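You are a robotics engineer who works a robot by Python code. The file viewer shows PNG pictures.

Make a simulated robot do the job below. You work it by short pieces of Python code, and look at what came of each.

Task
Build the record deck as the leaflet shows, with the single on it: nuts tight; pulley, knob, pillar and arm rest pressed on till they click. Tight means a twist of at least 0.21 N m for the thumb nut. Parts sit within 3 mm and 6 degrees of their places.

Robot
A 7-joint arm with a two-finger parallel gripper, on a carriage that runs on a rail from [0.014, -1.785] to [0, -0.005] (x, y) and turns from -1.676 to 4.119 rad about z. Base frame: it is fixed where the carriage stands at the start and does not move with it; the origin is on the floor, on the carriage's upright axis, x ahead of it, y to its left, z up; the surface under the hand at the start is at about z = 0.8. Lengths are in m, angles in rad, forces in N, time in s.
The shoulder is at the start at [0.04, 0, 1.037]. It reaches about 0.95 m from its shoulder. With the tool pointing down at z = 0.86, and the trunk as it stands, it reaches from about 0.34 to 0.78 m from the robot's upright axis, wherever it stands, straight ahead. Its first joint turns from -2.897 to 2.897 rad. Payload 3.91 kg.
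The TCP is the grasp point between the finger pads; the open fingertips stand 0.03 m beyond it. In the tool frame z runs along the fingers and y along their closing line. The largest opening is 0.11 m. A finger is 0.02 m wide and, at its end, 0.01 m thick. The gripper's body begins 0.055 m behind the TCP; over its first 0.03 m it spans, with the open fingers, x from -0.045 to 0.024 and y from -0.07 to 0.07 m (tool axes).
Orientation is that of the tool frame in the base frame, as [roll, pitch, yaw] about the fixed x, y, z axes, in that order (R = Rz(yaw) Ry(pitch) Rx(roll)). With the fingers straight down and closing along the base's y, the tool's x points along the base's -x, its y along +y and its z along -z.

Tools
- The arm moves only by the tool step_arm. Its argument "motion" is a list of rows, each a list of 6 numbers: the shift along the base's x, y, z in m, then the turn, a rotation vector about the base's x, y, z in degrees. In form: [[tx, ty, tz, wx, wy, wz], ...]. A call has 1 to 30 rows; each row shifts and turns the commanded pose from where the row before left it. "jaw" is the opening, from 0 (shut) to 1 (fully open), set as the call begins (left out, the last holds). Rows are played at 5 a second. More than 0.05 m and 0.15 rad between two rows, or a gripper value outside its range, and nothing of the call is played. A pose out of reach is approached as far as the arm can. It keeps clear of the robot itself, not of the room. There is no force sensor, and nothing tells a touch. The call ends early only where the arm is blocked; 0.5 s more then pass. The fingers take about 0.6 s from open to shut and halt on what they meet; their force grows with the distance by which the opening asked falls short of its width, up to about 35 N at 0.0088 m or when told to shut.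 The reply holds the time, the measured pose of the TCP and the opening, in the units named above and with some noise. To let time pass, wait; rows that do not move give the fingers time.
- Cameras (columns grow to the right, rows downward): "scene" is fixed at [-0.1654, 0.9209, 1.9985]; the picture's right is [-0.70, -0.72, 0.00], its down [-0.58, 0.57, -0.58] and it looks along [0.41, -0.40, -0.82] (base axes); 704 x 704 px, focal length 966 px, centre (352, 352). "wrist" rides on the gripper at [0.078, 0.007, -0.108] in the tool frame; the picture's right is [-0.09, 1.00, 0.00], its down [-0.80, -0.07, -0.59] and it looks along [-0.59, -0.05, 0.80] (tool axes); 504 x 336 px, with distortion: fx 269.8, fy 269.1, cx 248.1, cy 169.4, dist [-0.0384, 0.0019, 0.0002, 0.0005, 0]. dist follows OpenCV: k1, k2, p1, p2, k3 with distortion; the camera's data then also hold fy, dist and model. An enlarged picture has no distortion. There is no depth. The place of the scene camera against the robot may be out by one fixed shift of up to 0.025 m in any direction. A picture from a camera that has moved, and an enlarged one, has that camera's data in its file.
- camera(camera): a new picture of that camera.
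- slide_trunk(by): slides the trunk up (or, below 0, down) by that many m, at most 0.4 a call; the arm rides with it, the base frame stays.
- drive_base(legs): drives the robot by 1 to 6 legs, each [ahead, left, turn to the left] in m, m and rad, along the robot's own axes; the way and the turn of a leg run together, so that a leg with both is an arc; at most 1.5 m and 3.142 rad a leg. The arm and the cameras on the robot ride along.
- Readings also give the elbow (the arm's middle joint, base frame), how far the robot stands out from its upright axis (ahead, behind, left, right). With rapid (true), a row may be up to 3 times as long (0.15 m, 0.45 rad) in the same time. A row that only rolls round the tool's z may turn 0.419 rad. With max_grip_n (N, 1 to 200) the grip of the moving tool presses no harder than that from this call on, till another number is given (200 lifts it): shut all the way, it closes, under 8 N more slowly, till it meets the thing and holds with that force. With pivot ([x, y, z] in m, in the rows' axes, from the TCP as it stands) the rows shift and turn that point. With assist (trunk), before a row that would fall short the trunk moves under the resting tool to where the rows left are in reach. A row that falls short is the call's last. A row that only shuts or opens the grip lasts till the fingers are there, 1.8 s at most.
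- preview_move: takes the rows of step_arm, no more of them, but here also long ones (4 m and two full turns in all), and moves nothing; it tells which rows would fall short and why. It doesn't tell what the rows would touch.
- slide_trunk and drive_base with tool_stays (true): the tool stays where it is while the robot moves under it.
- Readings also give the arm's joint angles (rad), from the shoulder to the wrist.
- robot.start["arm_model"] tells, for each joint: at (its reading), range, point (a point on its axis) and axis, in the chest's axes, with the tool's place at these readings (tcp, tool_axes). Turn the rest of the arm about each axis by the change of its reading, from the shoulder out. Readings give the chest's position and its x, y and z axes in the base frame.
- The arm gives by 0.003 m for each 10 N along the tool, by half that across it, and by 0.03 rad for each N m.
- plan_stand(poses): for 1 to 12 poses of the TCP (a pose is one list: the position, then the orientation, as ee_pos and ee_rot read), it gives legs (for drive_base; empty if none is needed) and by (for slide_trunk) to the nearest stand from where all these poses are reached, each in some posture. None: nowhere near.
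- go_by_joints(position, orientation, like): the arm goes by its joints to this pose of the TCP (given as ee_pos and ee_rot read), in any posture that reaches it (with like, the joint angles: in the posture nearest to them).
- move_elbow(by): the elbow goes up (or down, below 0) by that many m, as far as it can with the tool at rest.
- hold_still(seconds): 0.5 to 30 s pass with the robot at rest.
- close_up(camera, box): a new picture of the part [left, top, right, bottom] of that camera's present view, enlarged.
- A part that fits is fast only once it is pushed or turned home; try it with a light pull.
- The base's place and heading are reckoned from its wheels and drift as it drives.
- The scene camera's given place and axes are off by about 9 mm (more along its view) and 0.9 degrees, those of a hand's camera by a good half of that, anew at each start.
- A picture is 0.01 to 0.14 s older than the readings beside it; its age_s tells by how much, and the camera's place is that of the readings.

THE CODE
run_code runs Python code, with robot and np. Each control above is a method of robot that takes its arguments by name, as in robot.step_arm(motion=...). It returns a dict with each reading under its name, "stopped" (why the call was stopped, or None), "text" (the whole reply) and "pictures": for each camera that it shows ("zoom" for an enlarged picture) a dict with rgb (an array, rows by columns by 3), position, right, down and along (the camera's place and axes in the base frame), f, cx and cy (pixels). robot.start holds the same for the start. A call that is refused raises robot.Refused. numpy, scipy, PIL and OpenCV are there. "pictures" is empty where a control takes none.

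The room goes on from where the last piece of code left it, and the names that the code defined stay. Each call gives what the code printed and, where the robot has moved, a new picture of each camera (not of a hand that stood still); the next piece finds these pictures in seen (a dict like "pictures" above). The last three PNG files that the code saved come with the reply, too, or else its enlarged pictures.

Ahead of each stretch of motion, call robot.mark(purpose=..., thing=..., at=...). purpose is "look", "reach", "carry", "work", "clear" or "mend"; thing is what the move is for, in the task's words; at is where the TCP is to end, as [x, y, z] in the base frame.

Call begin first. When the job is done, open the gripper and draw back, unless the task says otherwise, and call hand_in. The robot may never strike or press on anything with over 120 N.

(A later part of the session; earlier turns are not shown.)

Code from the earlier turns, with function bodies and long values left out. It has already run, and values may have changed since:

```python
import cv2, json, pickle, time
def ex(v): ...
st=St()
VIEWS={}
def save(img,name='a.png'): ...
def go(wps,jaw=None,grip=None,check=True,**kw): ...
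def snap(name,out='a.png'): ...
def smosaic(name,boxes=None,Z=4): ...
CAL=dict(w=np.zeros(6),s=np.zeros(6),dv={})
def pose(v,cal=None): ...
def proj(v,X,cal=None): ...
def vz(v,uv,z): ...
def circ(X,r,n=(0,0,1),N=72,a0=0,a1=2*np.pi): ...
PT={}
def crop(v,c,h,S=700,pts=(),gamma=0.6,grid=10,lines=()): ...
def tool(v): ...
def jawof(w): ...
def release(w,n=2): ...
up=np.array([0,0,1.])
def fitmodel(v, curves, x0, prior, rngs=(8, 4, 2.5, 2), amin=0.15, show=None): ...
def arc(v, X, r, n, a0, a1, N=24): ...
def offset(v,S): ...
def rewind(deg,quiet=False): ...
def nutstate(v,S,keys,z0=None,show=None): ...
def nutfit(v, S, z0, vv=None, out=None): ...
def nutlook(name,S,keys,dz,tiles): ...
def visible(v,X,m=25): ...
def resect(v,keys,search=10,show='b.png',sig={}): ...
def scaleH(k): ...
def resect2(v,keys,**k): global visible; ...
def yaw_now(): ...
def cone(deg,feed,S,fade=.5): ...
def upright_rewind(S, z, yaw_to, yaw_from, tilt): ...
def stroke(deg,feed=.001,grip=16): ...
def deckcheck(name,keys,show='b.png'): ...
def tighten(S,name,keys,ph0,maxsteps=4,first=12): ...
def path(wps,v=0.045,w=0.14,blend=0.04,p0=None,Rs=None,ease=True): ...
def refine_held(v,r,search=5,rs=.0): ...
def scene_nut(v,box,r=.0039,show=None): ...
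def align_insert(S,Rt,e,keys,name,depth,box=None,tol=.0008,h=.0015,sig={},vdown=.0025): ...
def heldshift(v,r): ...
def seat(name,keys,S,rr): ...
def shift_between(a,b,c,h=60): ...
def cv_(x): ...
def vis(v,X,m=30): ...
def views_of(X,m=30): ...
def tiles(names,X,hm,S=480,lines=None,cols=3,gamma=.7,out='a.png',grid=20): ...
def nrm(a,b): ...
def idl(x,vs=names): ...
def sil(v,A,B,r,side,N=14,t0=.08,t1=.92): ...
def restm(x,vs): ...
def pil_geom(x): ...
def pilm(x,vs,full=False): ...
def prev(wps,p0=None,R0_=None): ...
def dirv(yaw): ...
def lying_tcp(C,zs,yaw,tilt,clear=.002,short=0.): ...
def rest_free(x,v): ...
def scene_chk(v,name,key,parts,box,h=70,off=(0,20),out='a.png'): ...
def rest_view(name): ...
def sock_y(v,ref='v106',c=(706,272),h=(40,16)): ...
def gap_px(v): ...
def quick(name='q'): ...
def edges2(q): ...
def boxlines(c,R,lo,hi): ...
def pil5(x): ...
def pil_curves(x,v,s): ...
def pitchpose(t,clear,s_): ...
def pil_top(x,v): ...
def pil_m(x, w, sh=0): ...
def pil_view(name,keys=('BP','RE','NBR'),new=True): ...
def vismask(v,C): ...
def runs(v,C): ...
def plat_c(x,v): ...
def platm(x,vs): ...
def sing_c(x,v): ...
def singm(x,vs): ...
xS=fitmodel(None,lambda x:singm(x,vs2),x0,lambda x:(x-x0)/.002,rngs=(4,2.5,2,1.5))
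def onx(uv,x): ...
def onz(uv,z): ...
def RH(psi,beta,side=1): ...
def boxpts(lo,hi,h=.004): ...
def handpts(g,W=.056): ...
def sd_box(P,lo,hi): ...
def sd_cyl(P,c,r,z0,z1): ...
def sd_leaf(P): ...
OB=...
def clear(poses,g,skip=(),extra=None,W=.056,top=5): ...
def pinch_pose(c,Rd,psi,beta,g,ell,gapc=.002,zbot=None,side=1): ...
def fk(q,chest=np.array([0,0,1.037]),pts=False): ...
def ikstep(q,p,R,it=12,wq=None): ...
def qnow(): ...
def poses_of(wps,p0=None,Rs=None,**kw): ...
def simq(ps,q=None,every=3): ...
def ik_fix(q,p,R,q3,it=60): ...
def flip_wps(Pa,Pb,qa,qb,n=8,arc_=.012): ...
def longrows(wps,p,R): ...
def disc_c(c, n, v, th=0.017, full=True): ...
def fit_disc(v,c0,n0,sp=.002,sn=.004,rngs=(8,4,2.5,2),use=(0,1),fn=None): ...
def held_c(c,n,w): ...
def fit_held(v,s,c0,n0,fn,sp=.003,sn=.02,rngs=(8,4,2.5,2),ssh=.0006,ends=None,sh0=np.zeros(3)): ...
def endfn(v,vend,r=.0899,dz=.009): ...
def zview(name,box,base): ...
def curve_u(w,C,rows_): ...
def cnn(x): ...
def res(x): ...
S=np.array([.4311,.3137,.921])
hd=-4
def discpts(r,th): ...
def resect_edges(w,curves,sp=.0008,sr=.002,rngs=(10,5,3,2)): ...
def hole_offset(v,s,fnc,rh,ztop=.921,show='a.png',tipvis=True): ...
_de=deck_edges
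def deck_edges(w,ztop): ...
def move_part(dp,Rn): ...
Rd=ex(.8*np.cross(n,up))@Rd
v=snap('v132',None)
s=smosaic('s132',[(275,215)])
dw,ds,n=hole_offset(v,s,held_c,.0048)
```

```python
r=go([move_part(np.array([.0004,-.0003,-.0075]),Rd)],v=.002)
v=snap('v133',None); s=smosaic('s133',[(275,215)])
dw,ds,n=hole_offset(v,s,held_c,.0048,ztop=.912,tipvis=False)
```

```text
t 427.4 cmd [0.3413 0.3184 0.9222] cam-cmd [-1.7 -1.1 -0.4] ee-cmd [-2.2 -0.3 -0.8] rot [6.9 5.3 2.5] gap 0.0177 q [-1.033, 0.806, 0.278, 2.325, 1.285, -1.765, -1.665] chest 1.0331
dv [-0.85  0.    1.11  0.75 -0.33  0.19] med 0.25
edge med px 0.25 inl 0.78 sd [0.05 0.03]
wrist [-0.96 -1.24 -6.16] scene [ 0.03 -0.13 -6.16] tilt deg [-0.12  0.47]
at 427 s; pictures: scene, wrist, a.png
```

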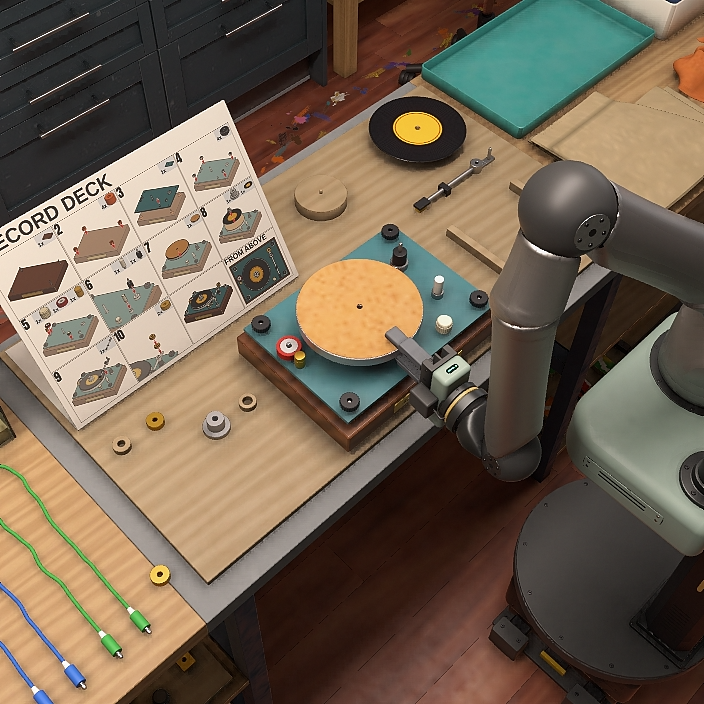

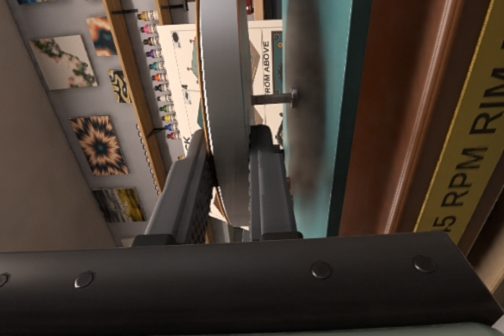

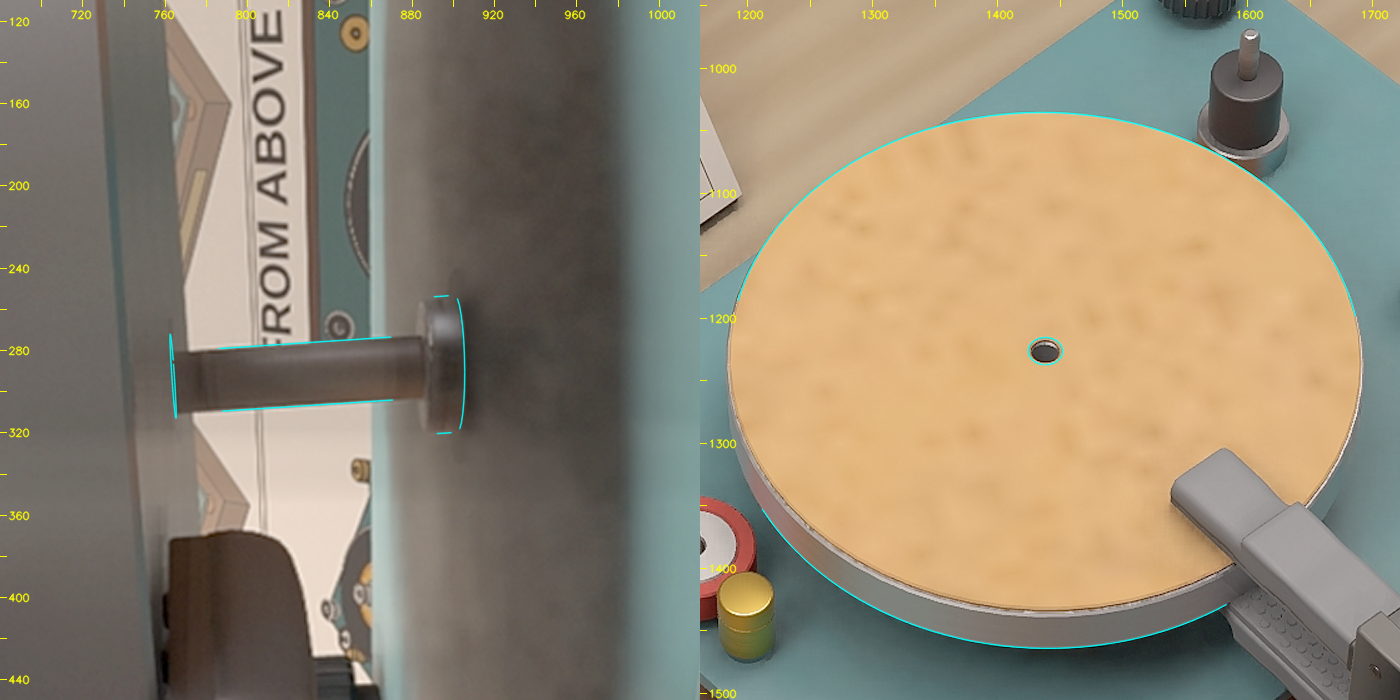

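```python
r=go([move_part(np.array([.0003,.0004,-.0113]),Rd)],v=.003)
v=snap('v134',None); s=smosaic('s134',[(275,215)])
dw,ds,n=hole_offset(v,s,held_c,.0048,ztop=.902,tipvis=False,show=None)
p,R=tool(v); print(clear([(p,R)],.026,skip=['platter']))
```

```text
t 428.7 cmd [0.3416 0.3188 0.9109] cam-cmd [-1.9  0.1 -1. ] ee-cmd [-3.   0.1 -0.2] rot [8.1 3.7 2.5] gap 0.0177 q [-1.103, 0.831, 0.201, 2.313, 1.304, -1.724, -1.628] chest 1.0353
dv [-0.52 -1.52 -1.6  -0.13  0.48 -0.4 ] med 0.29
edge med px 0.64 inl 0.71 sd [0.06 0.05]
wrist [ -0.49  -1.3  -20.89] scene [  2.71  -2.73 -20.89] tilt deg [-0.16  0.44]
f+/plate -1.7, f+/plinth 20.1, body/plinth 27.4, body/plate 39.5, f-/plate 39.6
at 429 s; pictures: scene, wrist, 2188_zoom.png, 2189_zoom.png, 2190_zoom.png
```

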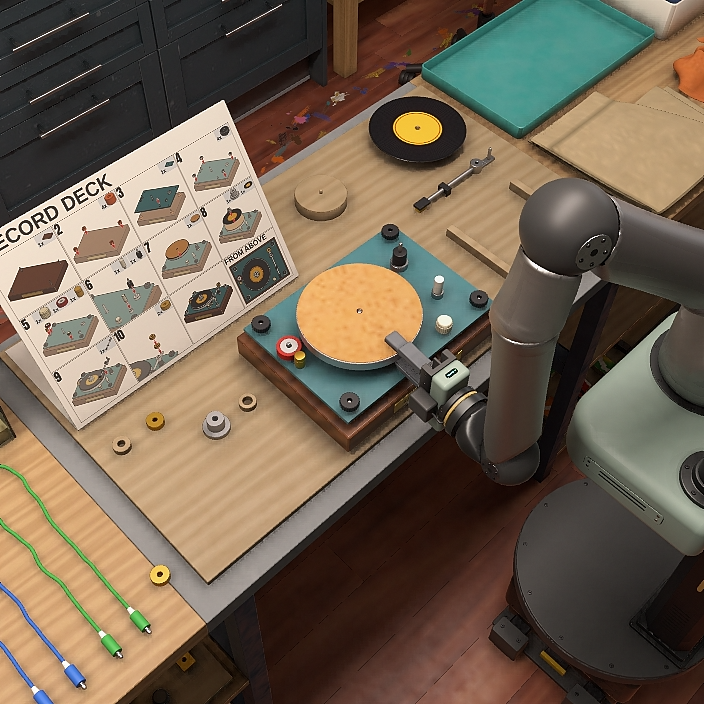

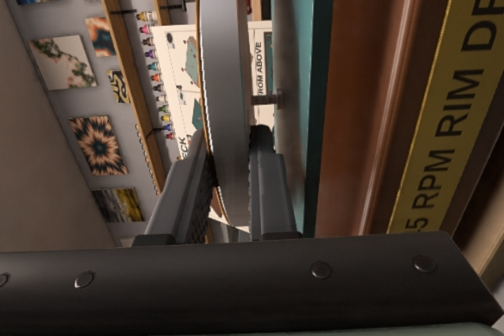

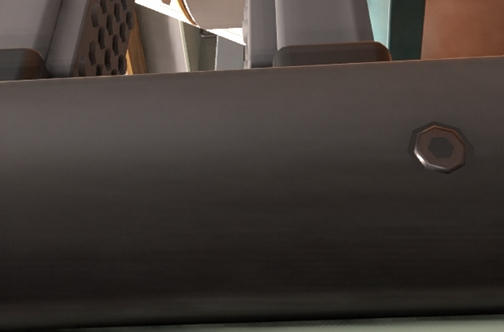

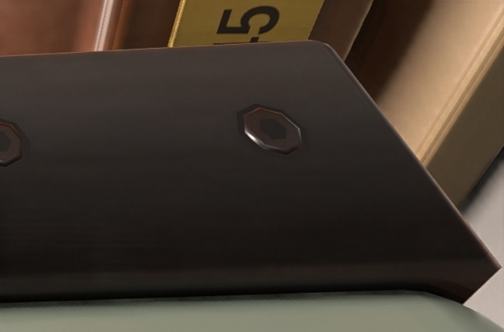

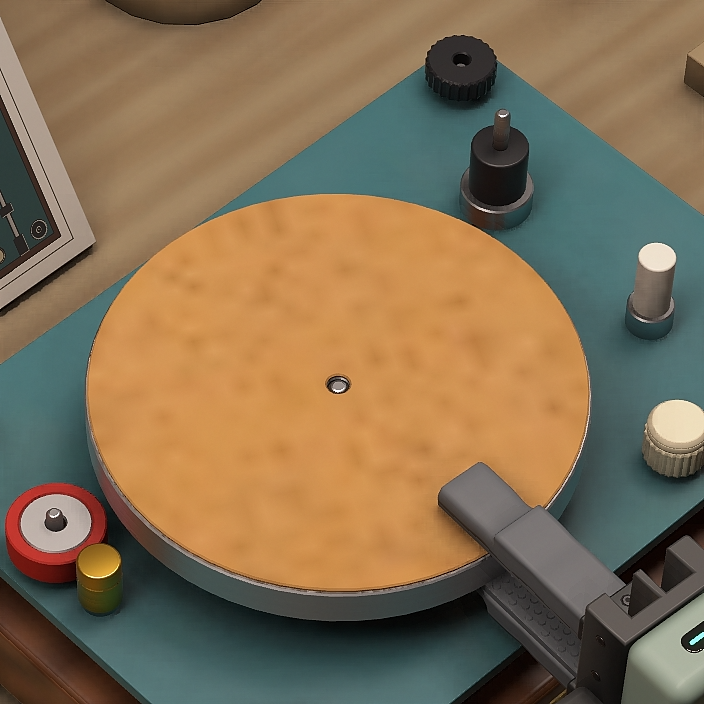

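```python
CAL['dv'].pop('v134',None)
robot.mark(purpose='clear',thing='platter',at=list(st.p-.045*dirv(hd)))
release(.0255)
v=snap('v135'); s=smosaic('s135',[(275,225)]); save(crop(s,proj(s,S)+[30,60],330,S=900,grid=50),'b.png')
```

```text
at 429 s; pictures: scene, wrist, a.png, b.png
```

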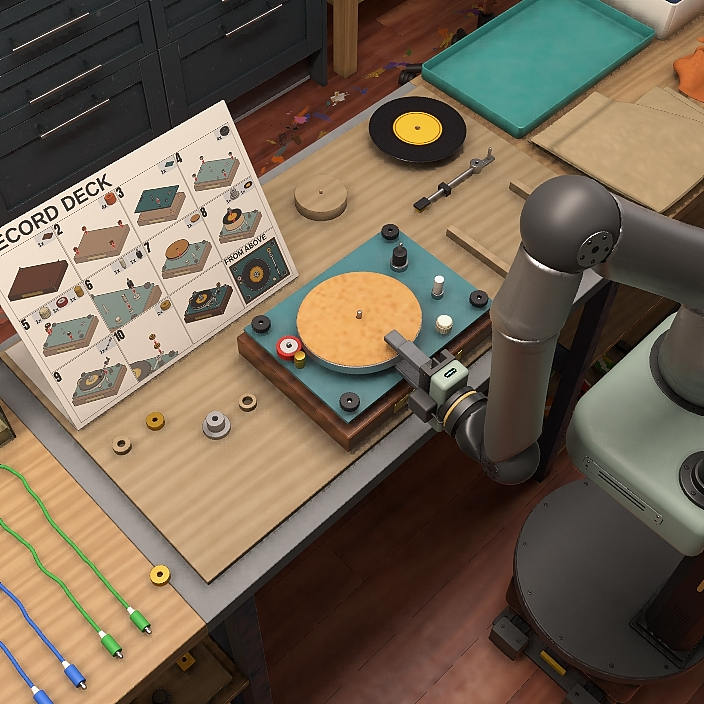

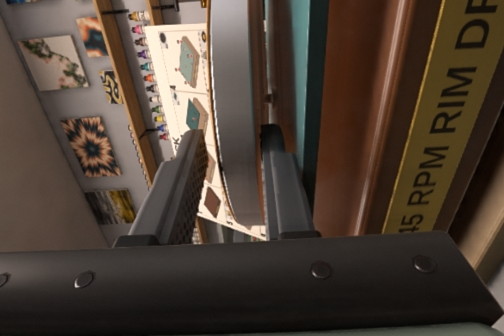

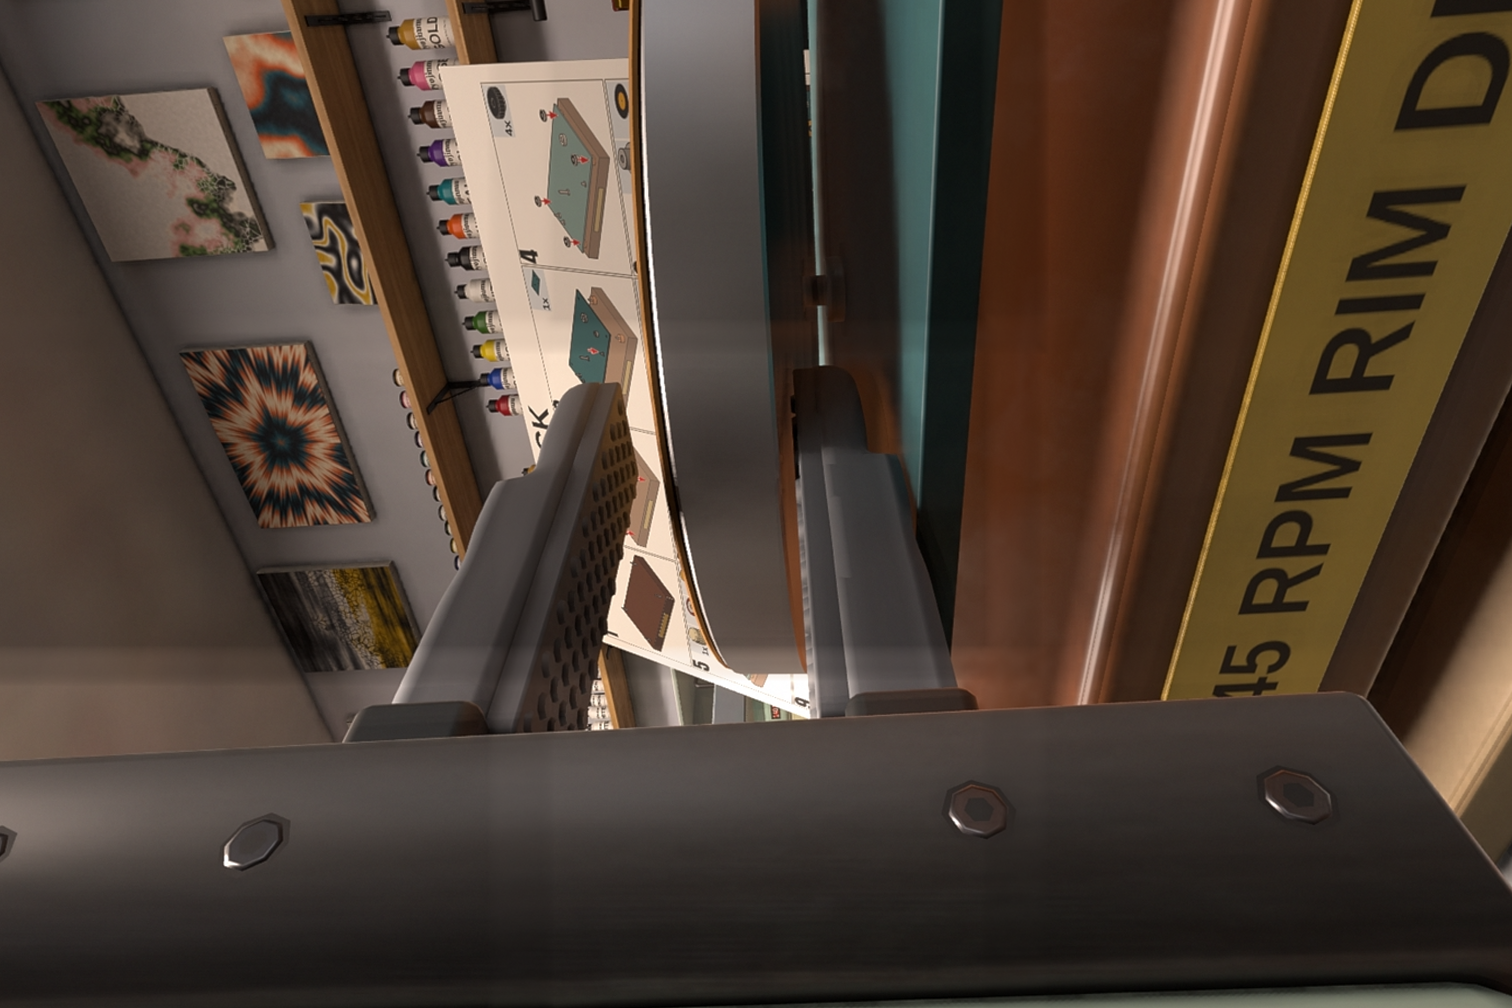

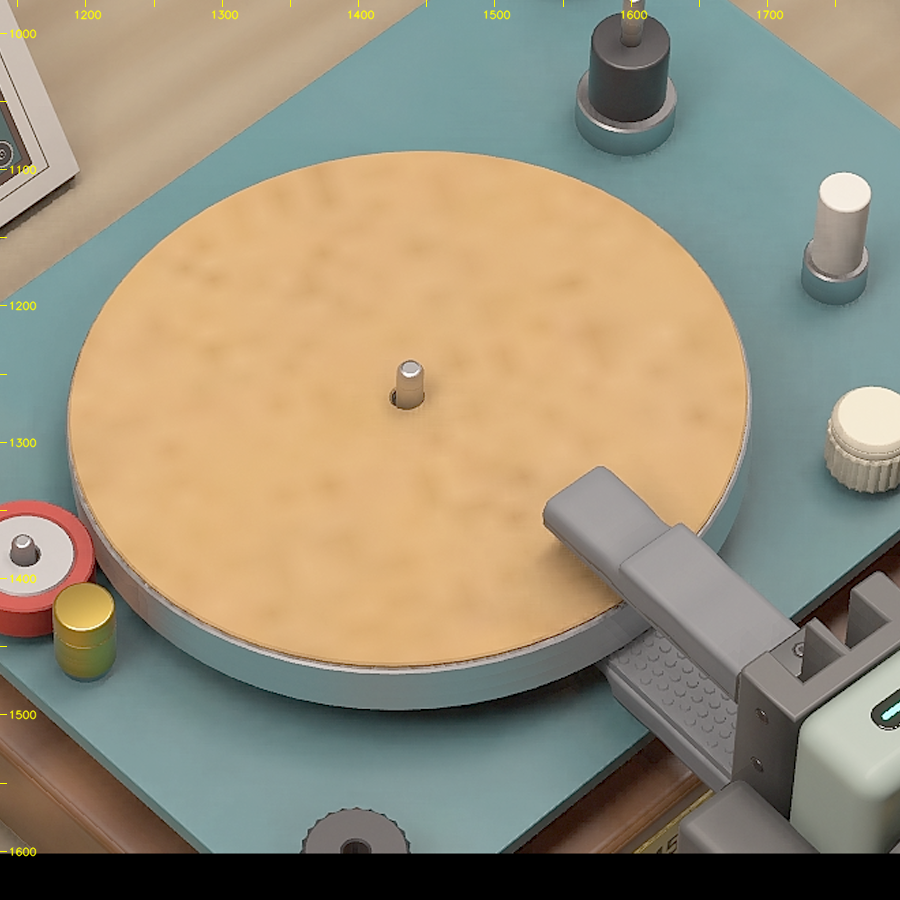

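```python
u=dirv(hd); p0=st.p.copy()
r=go([(p0-.0155*u,Rd,.004),(p0-.021*u-.0042*up,Rd,.0025),(p0-.032*u-.0042*up,Rd,.003),(p0-.045*u+.0*up,Rd,.006)],blend=.002)
v=snap('v136'); s=smosaic('s136',[(275,225)])
c,n=fit_disc(s,np.r_[S[:2],.9028],up,sp=.002,sn=.03,fn=held_c,use=(0,1)); print(np.round(c,4),n)
save(crop(s,proj(s,S)+[30,60],330,S=900,grid=50,lines=[proj(s,k) for w,k in st.cur]),'b.png')
```

```text
t 433.2 cmd [0.2967 0.3219 0.9109] cam-cmd [-0.6  0.   1.7] ee-cmd [-2.8 -0.3  1.1] rot [7.2 2.7 2. ] gap 0.0262 q [-1.234, 0.834, 0.197, 2.327, 1.435, -1.728, -1.59] chest 1.038
edge med px 0.01 inl 1.0 sd [0.41 0.39 0.74 1.22 1.48]
[0.4306 0.3134 0.9026] [ 0.0001 -0.0019  1.    ]
at 433 s; pictures: scene, wrist, a.png, b.png
```

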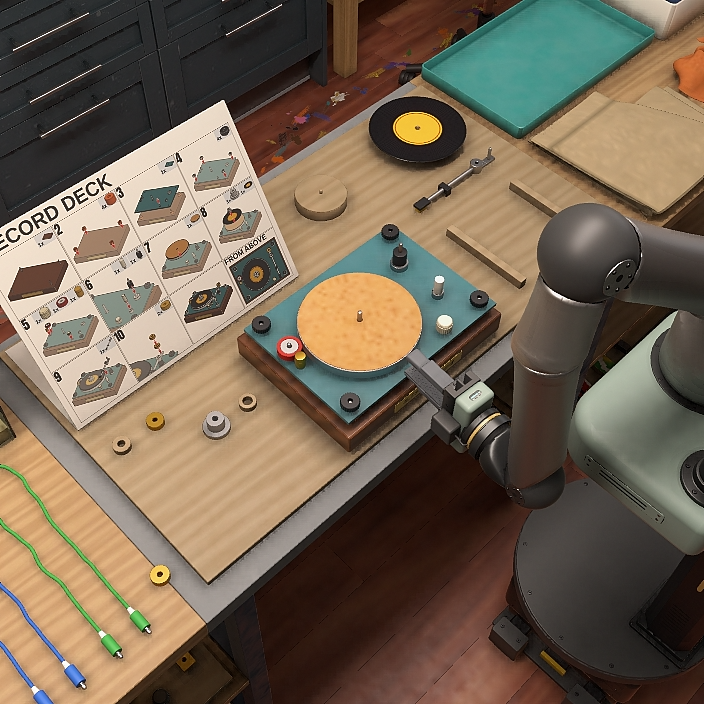

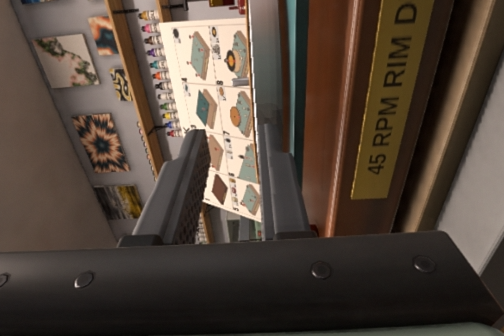

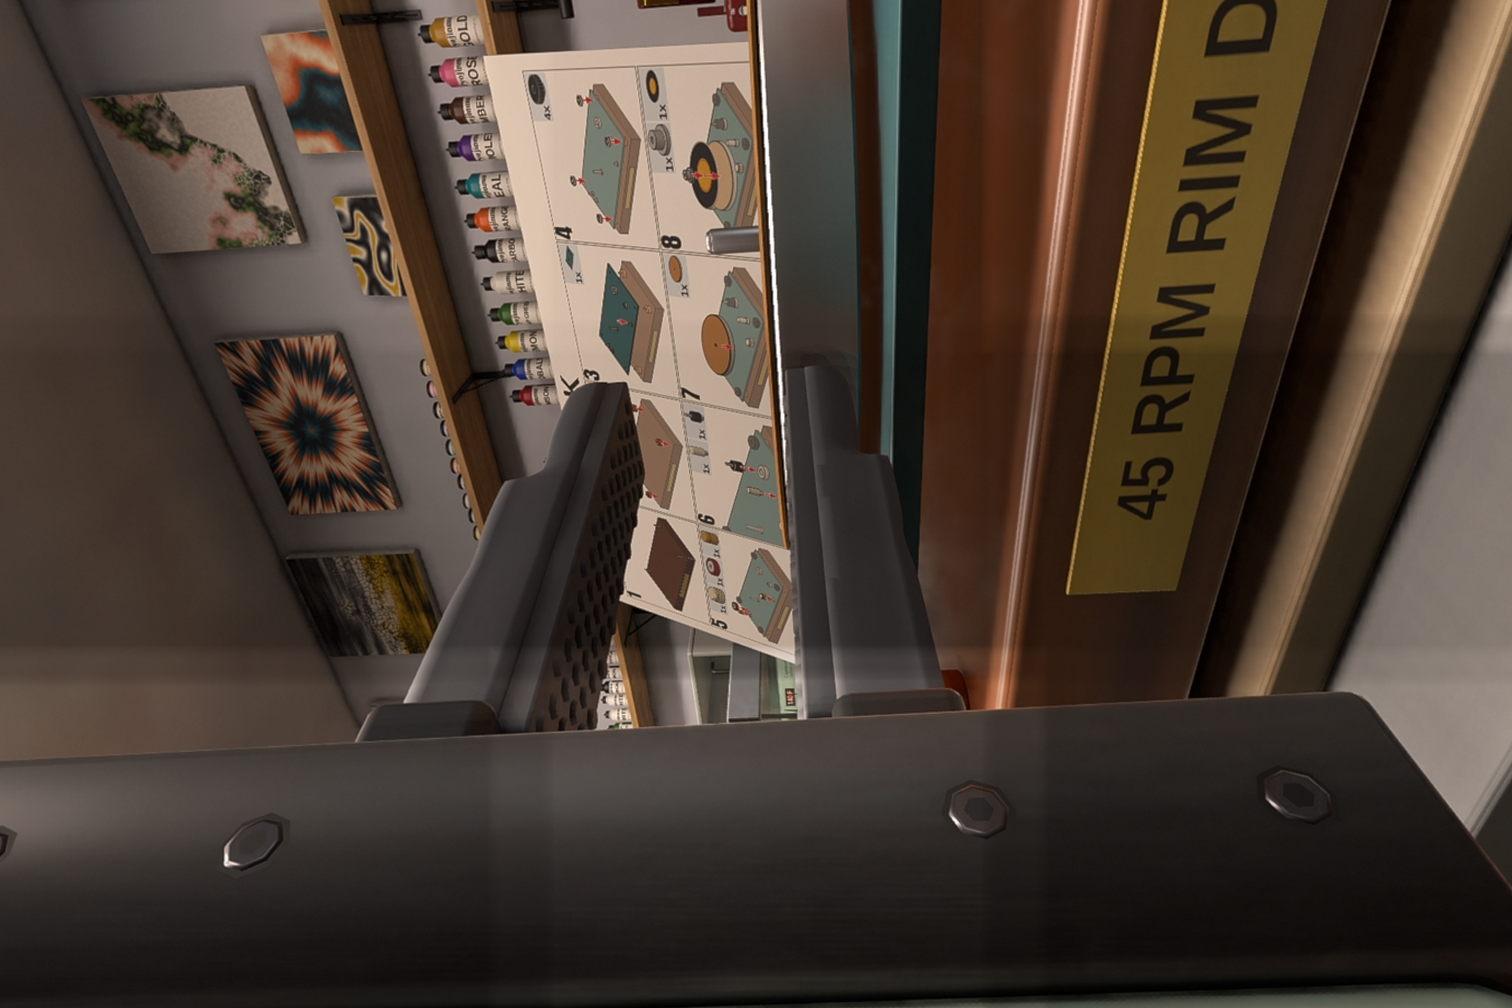

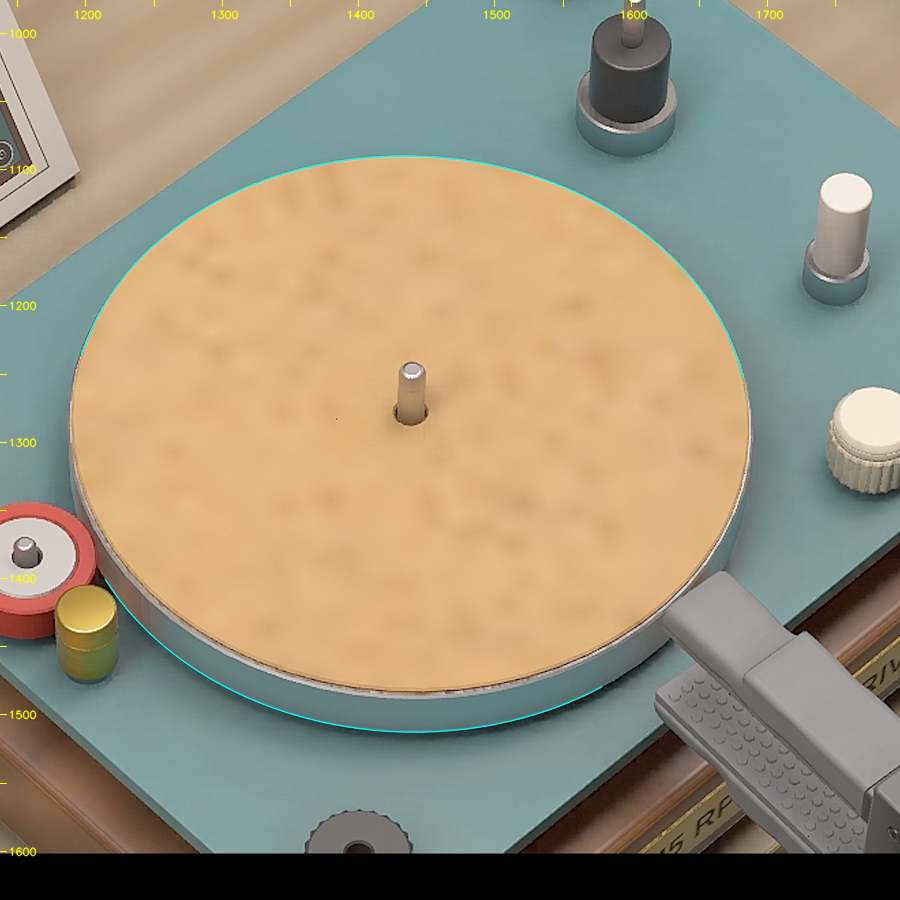

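```python
s=smosaic('s136',[(x,y) for y in(150,300) for x in(210,360)]); s0_=VIEWS['s117'] if False else VIEWS['s134']
def patch_shift(a,b,c,h=28):
    c=np.round(c).astype(int); A=a['rgb'][c[1]-h:c[1]+h,c[0]-h:c[0]+h].astype(np.float32).mean(2); B=b['rgb'][c[1]-h:c[1]+h,c[0]-h:c[0]+h].astype(np.float32).mean(2)
    M=np.eye(2,3,dtype=np.float32); cc,M=cv2.findTransformECC(A,B,M,cv2.MOTION_TRANSLATION,(3,60,1e-5),None,3); return M[:,2],cc
A_=[];b_=[]
for k in('PU','KN','RE','PI','NBR'):
    d,cc=patch_shift(s0_,s,proj(s,PT[k])); D=vz(s,proj(s,PT[k])+d,PT[k][2])-PT[k]; print(k,np.round(d,2),round(cc,3),np.round(D*1e3,2))
    rel=PT[k]-S; A_+=[[1,0,-rel[1]],[0,1,rel[0]]]; b_+=list(D[:2])
sh_=np.linalg.lstsq(np.array(A_),np.array(b_),rcond=None)[0]; print(np.round(sh_*1e3,2))
d,cc=patch_shift(s0_,s,np.array([1150,1080])); print('leaflet ref',d,cc)
```

```text
PU [1.75 1.75] 0.985 [-0.97  0.06 -0.  ]
KN [1.75 0.65] 0.87 [-0.63 -0.24  0.  ]
RE [0.83 0.65] 0.998 [-0.42  0.01 -0.  ]
PI [0.58 0.9 ] 0.988 [-0.46  0.17 -0.  ]
NBR [0.08 0.81] 0.998 [-0.32  0.28  0.  ]
[-0.76  0.04  2.45]
leaflet ref [0.0655 0.0806] 0.9992203378330856
at 433 s; pictures: 2219_zoom.png, 2220_zoom.png, 2221_zoom.png
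```

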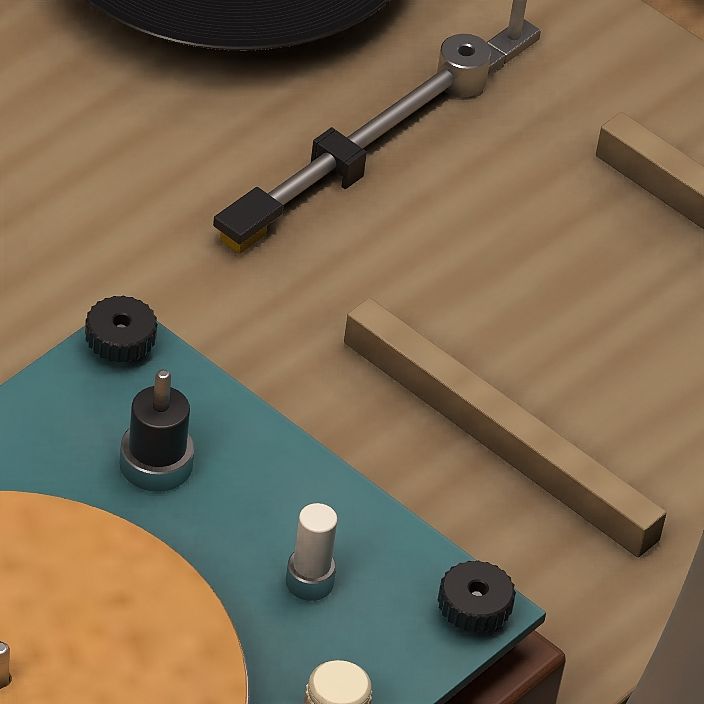

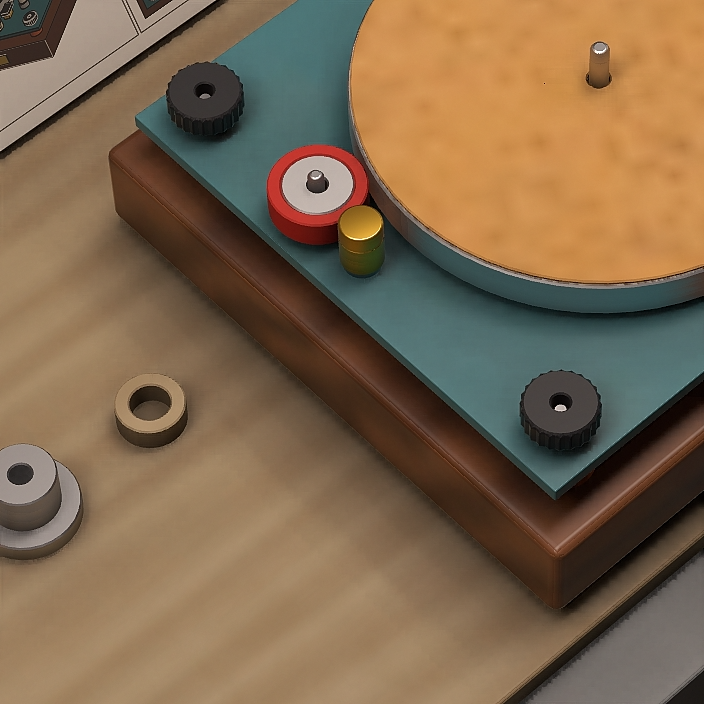

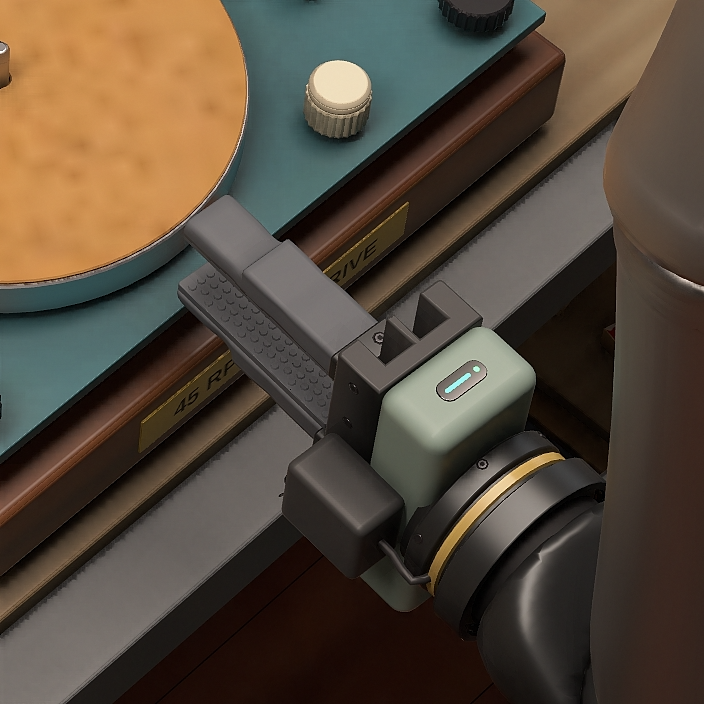

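```python
DK=['DhBL','DhBR','DhFL','DhFR','Dspindle','DsockP','DsockR','DpinI','DpinP','DpinK','DcS','DcI','DcP','DcK','NFR','NBR','NFL','NBL','KN','PU','RE','PI','BP']
for k in DK:
    rel=PT[k]-S; PT[k][:2]+=np.array([sh_[0]-sh_[2]*rel[1],sh_[1]+sh_[2]*rel[0]])
S=S+np.r_[sh_[:2],0]; SP0=np.r_[S[:2],.885]; print(S)
OB['platter']=(sd_cyl,S[:2],.09,.885,.9028)
for psi in(33,35,37):
    Ps,Rs_=pinch_pose(xS,.0875,psi,13,.071,.020,gapc=.0022); print(psi,clear([(Ps-t*dirv(psi)+.1*t*up,Rs_) for t in(0,.01,.02,.03,.04)],.071,top=7))
Ps,Rs_=pinch_pose(xS,.0875,35,13,.071,.020,gapc=.0022); Ph=Ps-.034*dirv(35)+.008*up
W=[(st.p+np.array([.004,0,.10]),Rd,.035),(np.array([.44,.27,1.035]),RH(0,4)),(np.array([.60,.06,1.03]),RH(14,9)),(Ph+.07*up,Rs_,.04),(Ph,Rs_,.015)]
ps=poses_of(W,blend=.05); print(len(ps),clear(ps,.071,top=6)); _=simq(ps,every=4)
print(robot.preview_move(motion=path(W,blend=.05))['text'])
s=smosaic('s137',[(430,70)]); save(crop(s,proj(s,np.array([.58,-.22,.82])),300,S=900,grid=50,lines=[proj(s,l) for l in boxlines(np.zeros(3),np.eye(3),(.575,-.6,.8015),(.83,-.238,.832))]),'a.png')
```

```text
[0.4303 0.3137 0.921 ]
33 f+/single 2.2@0, f+/board 5.3@0, f+/arm_tube 5.4@1, body/arm_tube 9.1@0, body/arm_tail 13.6@0, body/board 14.0@0, f+/arm_tail 16.6@0
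35 f+/single 2.2@0, f+/board 5.3@0, body/arm_tube 9.9@0, f+/arm_tube 10.2@3, body/tray 13.3@2, body/board 14.0@0, body/arm_tail 16.7@0
37 f+/single 2.2@0, f+/board 5.3@0, body/tray 6.7@3, body/arm_tube 12.2@0, body/board 14.0@0, f+/arm_tube 15.0@3, f+/table 17.1@0
24 f+/plate 3.1@0, f+/arm_tube 10.3@23, f+/board 13.3@23, body/tray 13.8@23, f+/platter 14.6@0, f+/single 15.0@23
0 [0.297 0.322 0.93 ] [-1.23  0.78  0.2   2.34  1.43 -1.72 -1.64] dq 0.06 err 0.0 elbow [0.13 0.28 1.28]
4 [0.384 0.291 1.025] [-1.02  0.43  0.12  2.43  1.17 -1.47 -1.86] dq 0.13 err 0.0 elbow [0.14 0.17 1.37]
8 [0.513 0.174 1.033] [-0.63  0.33 -0.13  2.49  0.43 -1.14 -1.67] dq 0.22 err 0.0 elbow [0.17 0.09 1.38]
12 [0.6   0.027 1.018] [-0.18  0.44 -0.31  2.31 -0.46 -1.08 -1.27] dq 0.21 err 0.0 elbow [0.23 0.02 1.36]
16 [ 0.605 -0.123  0.965] [ 0.17  0.7  -0.42  2.03 -1.09 -1.37 -1.04] dq 0.12 err 0.0 elbow [ 0.31 -0.06  1.3 ]
20 [ 0.606 -0.171  0.904] [ 0.28  0.9  -0.42  1.87 -1.18 -1.48 -1.06] dq 0.03 err 0.0 elbow [ 0.34 -0.1   1.25]
23 [ 0.606 -0.171  0.877] [ 0.29  0.96 -0.41  1.85 -1.16 -1.49 -1.09] dq 0.01 err 0.0 elbow [ 0.35 -0.11  1.23]
every row is in reach
at 433 s; pictures: scene, wrist, a.png
```

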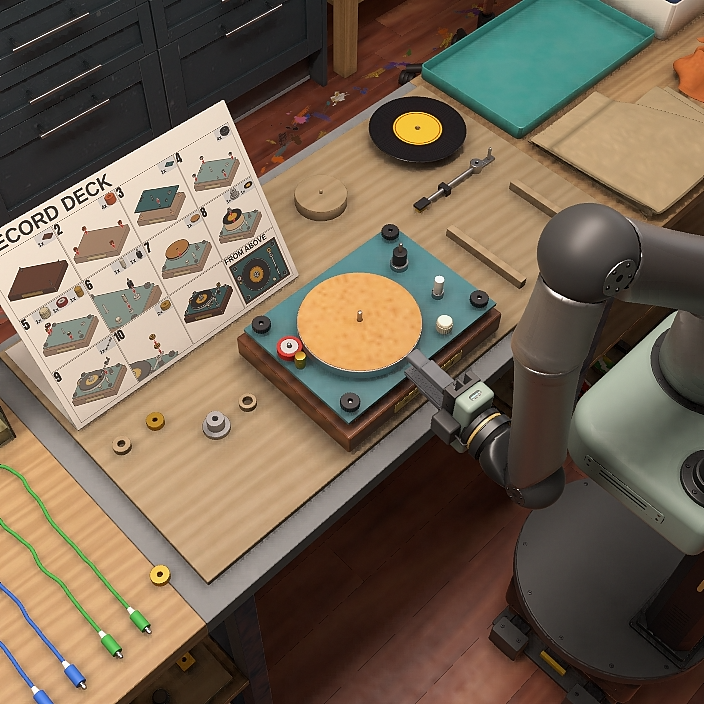

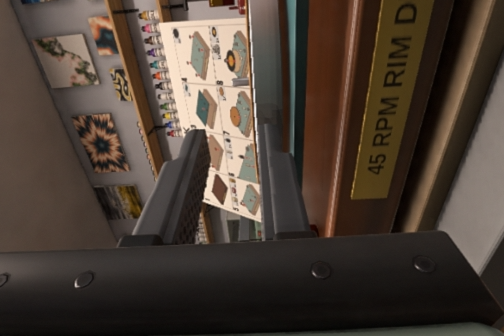

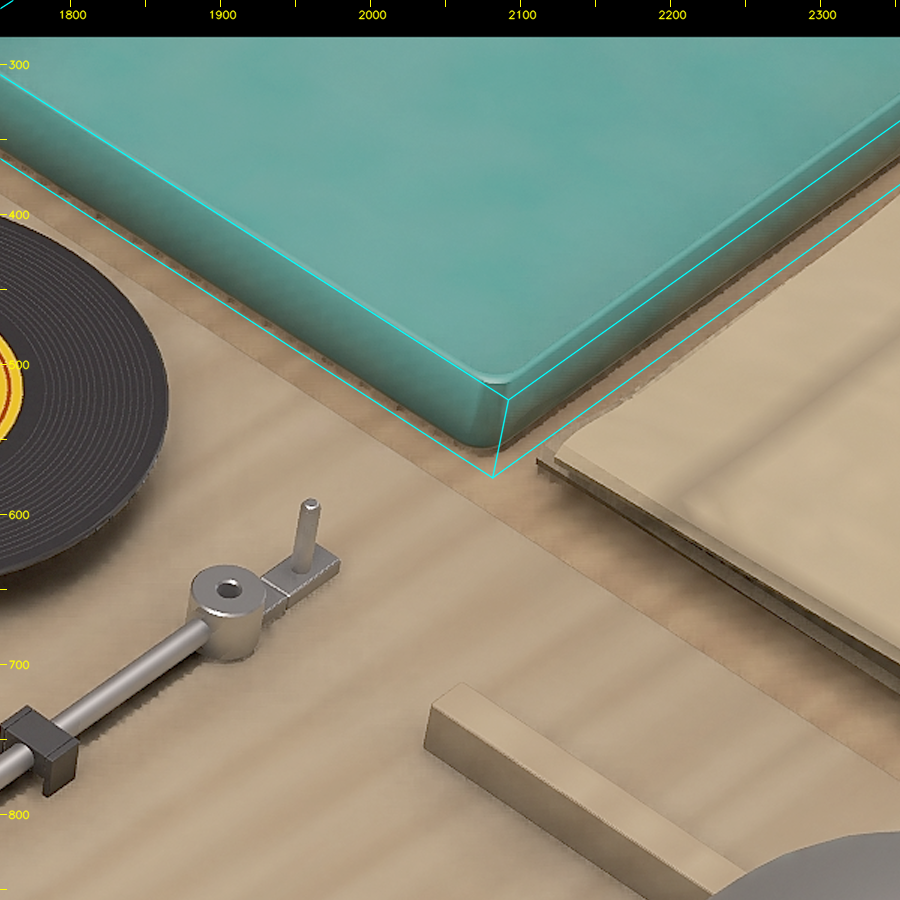

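```python
robot.mark(purpose='clear',thing='platter',at=list(st.p+.06*up))
r=go([(st.p+np.array([0,0,.06]),Rd,.035)])
robot.mark(purpose='reach',thing='single',at=list(Ps))
W=[(st.p+np.array([.02,-.006,.05]),Rd,.04)]+W[1:]
print(clear(poses_of(W,blend=.05),.071,top=4))
r=go(W,blend=.05,jaw=jawof(.071))
v=snap('v138')
def sing_w(c,n,w):
    if w['cam']=='wrist': return [arc(w,c,.0868,n,100,260,50),arc(w,c-.0019*n,.0875,n,-65,65,50),arc(w,c,.0439,n,-175,175,60)]
    return [arc(w,c,.0867,n,95,265,50),arc(w,c,.0439,n,-178,178,60)]
c,n=fit_disc(v,xS[:3],up,fn=sing_w,use=(0,1,2)); print(np.round((c-xS[:3])*1e3,1),n)
save(crop(v,(830,290),300,S=900,lines=[proj(w,k) for w,k in st.cur],gamma=.5,grid=50),'b.png')
p,R=tool(v); p=p-(c-xS[:3]); e=p-st.p; print('e',np.round(e*1e3,1))
```

```text
t 434.4 cmd [0.2967 0.3219 0.9709] cam-cmd [-1.4 -0.4 -0.8] ee-cmd [-3.  -0.   0.9] rot [8.3 7.3 0.8] gap 0.0262 q [-1.223, 0.648, 0.218, 2.377, 1.447, -1.696, -1.723] chest 1.038
f+/arm_tube 10.3@22, f+/board 13.3@22, body/tray 13.8@22, f+/single 15.0@22
t 439.3 cmd [ 0.6063 -0.1707  0.8775] cam-cmd [-1.6  0.5  0.6] ee-cmd [-3.5 -0.3  0.2] rot [6.4 1.8 3. ] gap 0.0706 q [0.304, 0.955, -0.398, 1.852, -1.166, -1.494, -1.094] chest 1.038
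edge med px 0.31 inl 0.79 sd [0.11 0.18 0.05 0.66 0.61]
[-1.2  0.5 -0.9] [0.0021 0.001  1.    ]
e [-0.4 -0.   1.5]
at 439 s; pictures: scene, wrist, a.png, b.png
```

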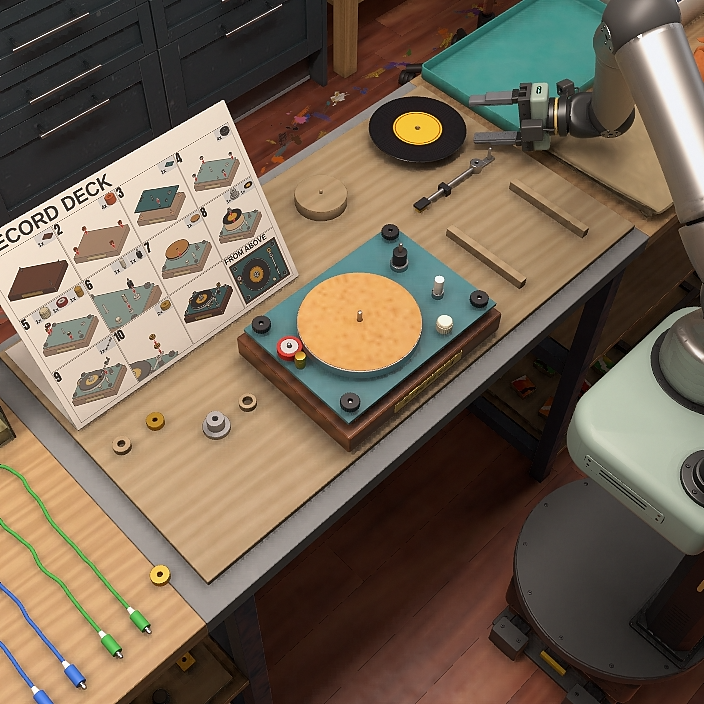

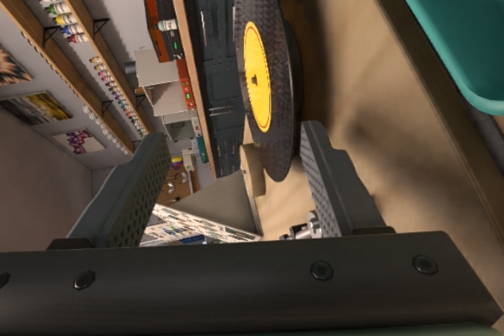

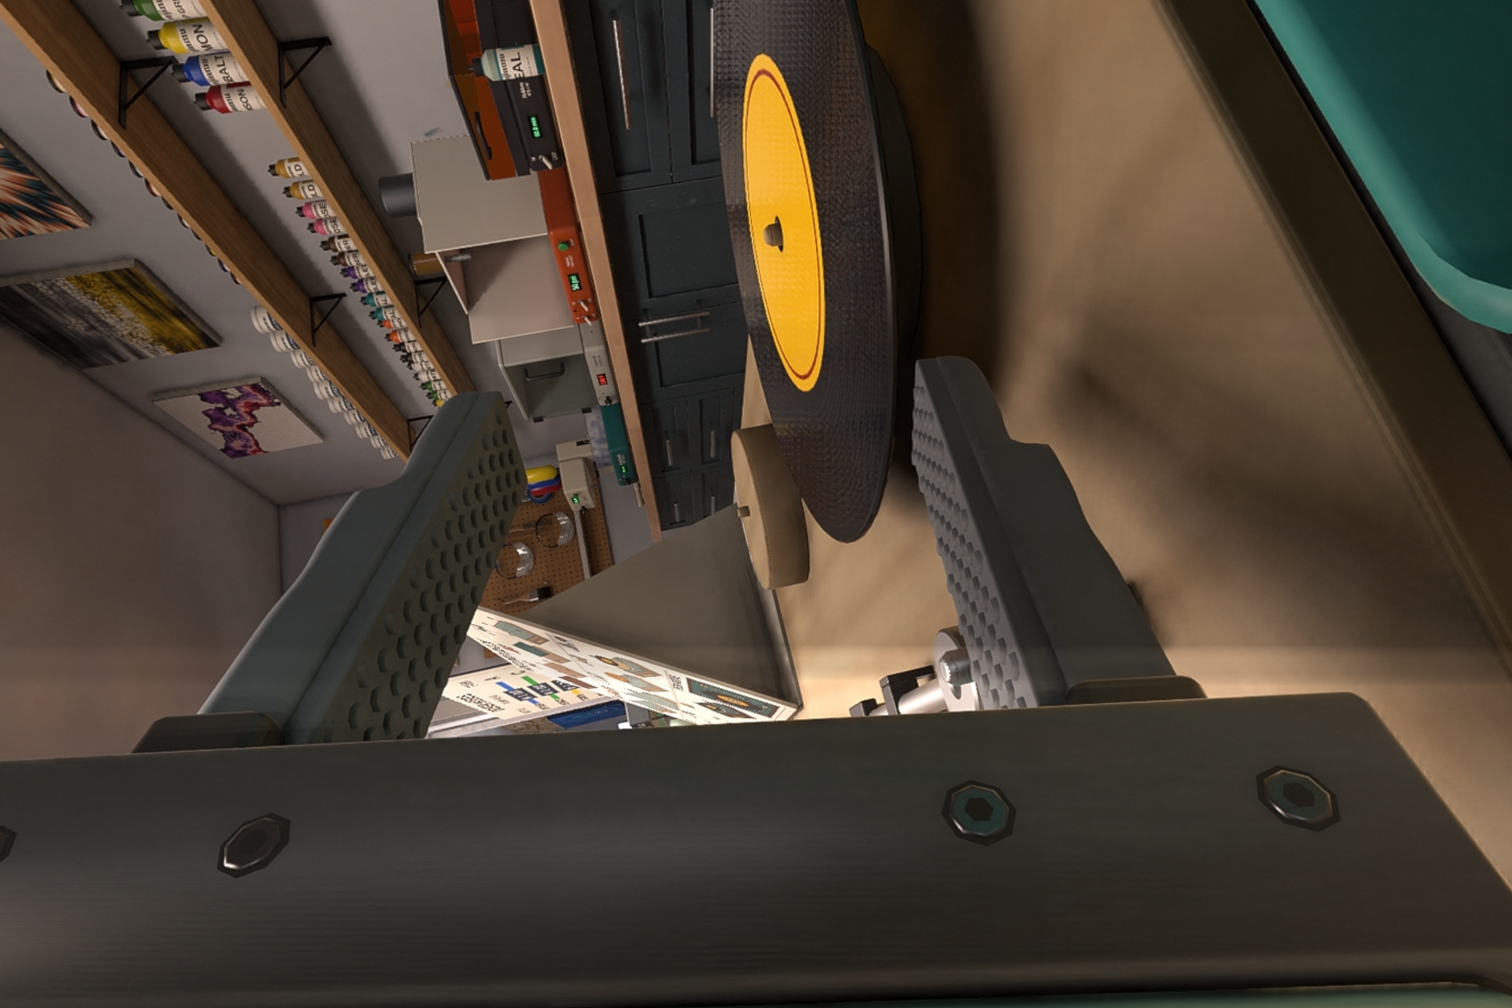

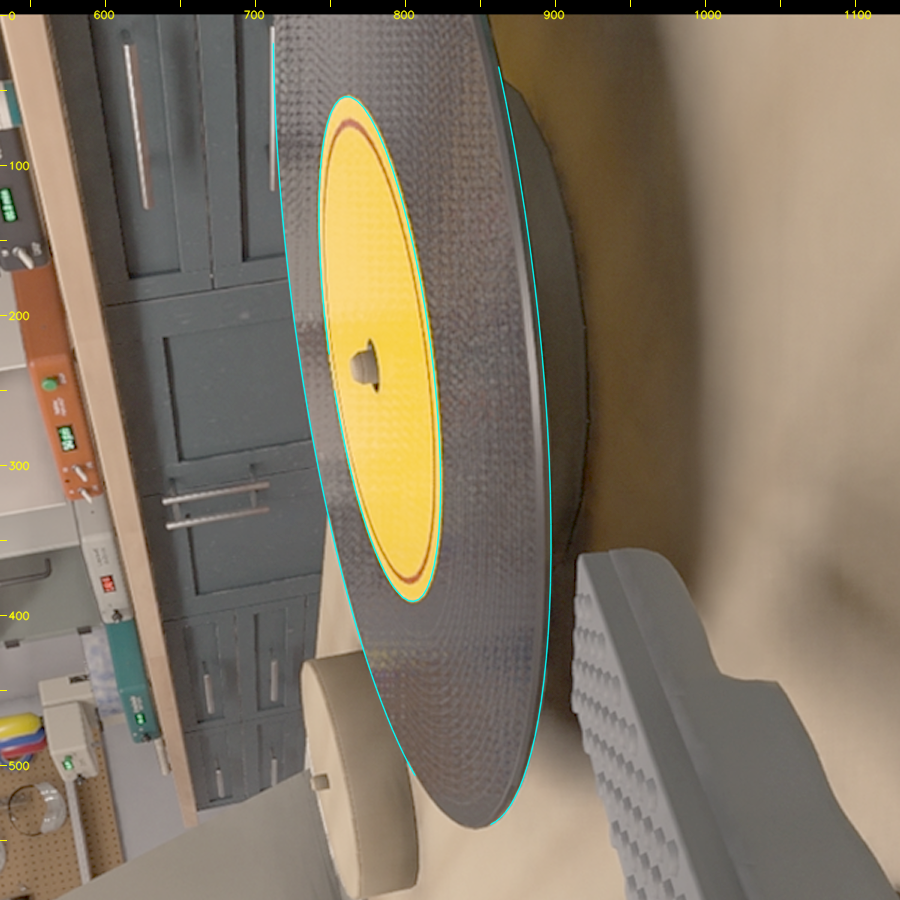

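```python
Pm=Ps-.022*dirv(35)+.002*up
W=[(Pm-.7*e,Rs_,.006),(Ps-.7*e,Rs_,.007)]
print(clear([(p+.7*e,R) for p,R in poses_of(W,blend=.004)],.071,top=6))
r=go(W,blend=.004)
v=snap('v139'); c,n=fit_disc(v,xS[:3],up,fn=sing_w,use=(0,1,2)); print(np.round((c-xS[:3])*1e3,1),n)
p,R=tool(v); p=p-(c-xS[:3]); print('true-target',np.round((p-Ps)*1e3,1)); print(clear([(p,R)],.071))
```

```text
f+/single 2.2@7, f+/board 5.3@7, body/arm_tube 9.9@7, f+/arm_tube 10.2@1, body/tray 13.2@3, body/board 14.0@7
t 441.1 cmd [ 0.6344 -0.1512  0.8684] cam-cmd [-2.2  1.2  0.2] ee-cmd [-4.   1.   0.3] rot [6.5 1.1 1.1] gap 0.0706 q [0.271, 0.984, -0.365, 1.803, -1.121, -1.443, -1.08] chest 1.038
edge med px 0.26 inl 0.91 sd [0.09 0.12 0.04 0.53 0.38]
[-0.4  0.6 -0.2] [ 0.0013 -0.0014  1.    ]
true-target [-1.5  0.7 -0.6]
f+/single 3.0, f+/board 4.7, f+/arm_tube 8.7, body/arm_tube 10.4, body/board 13.1
at 441 s; pictures: scene, wrist, a.png
```

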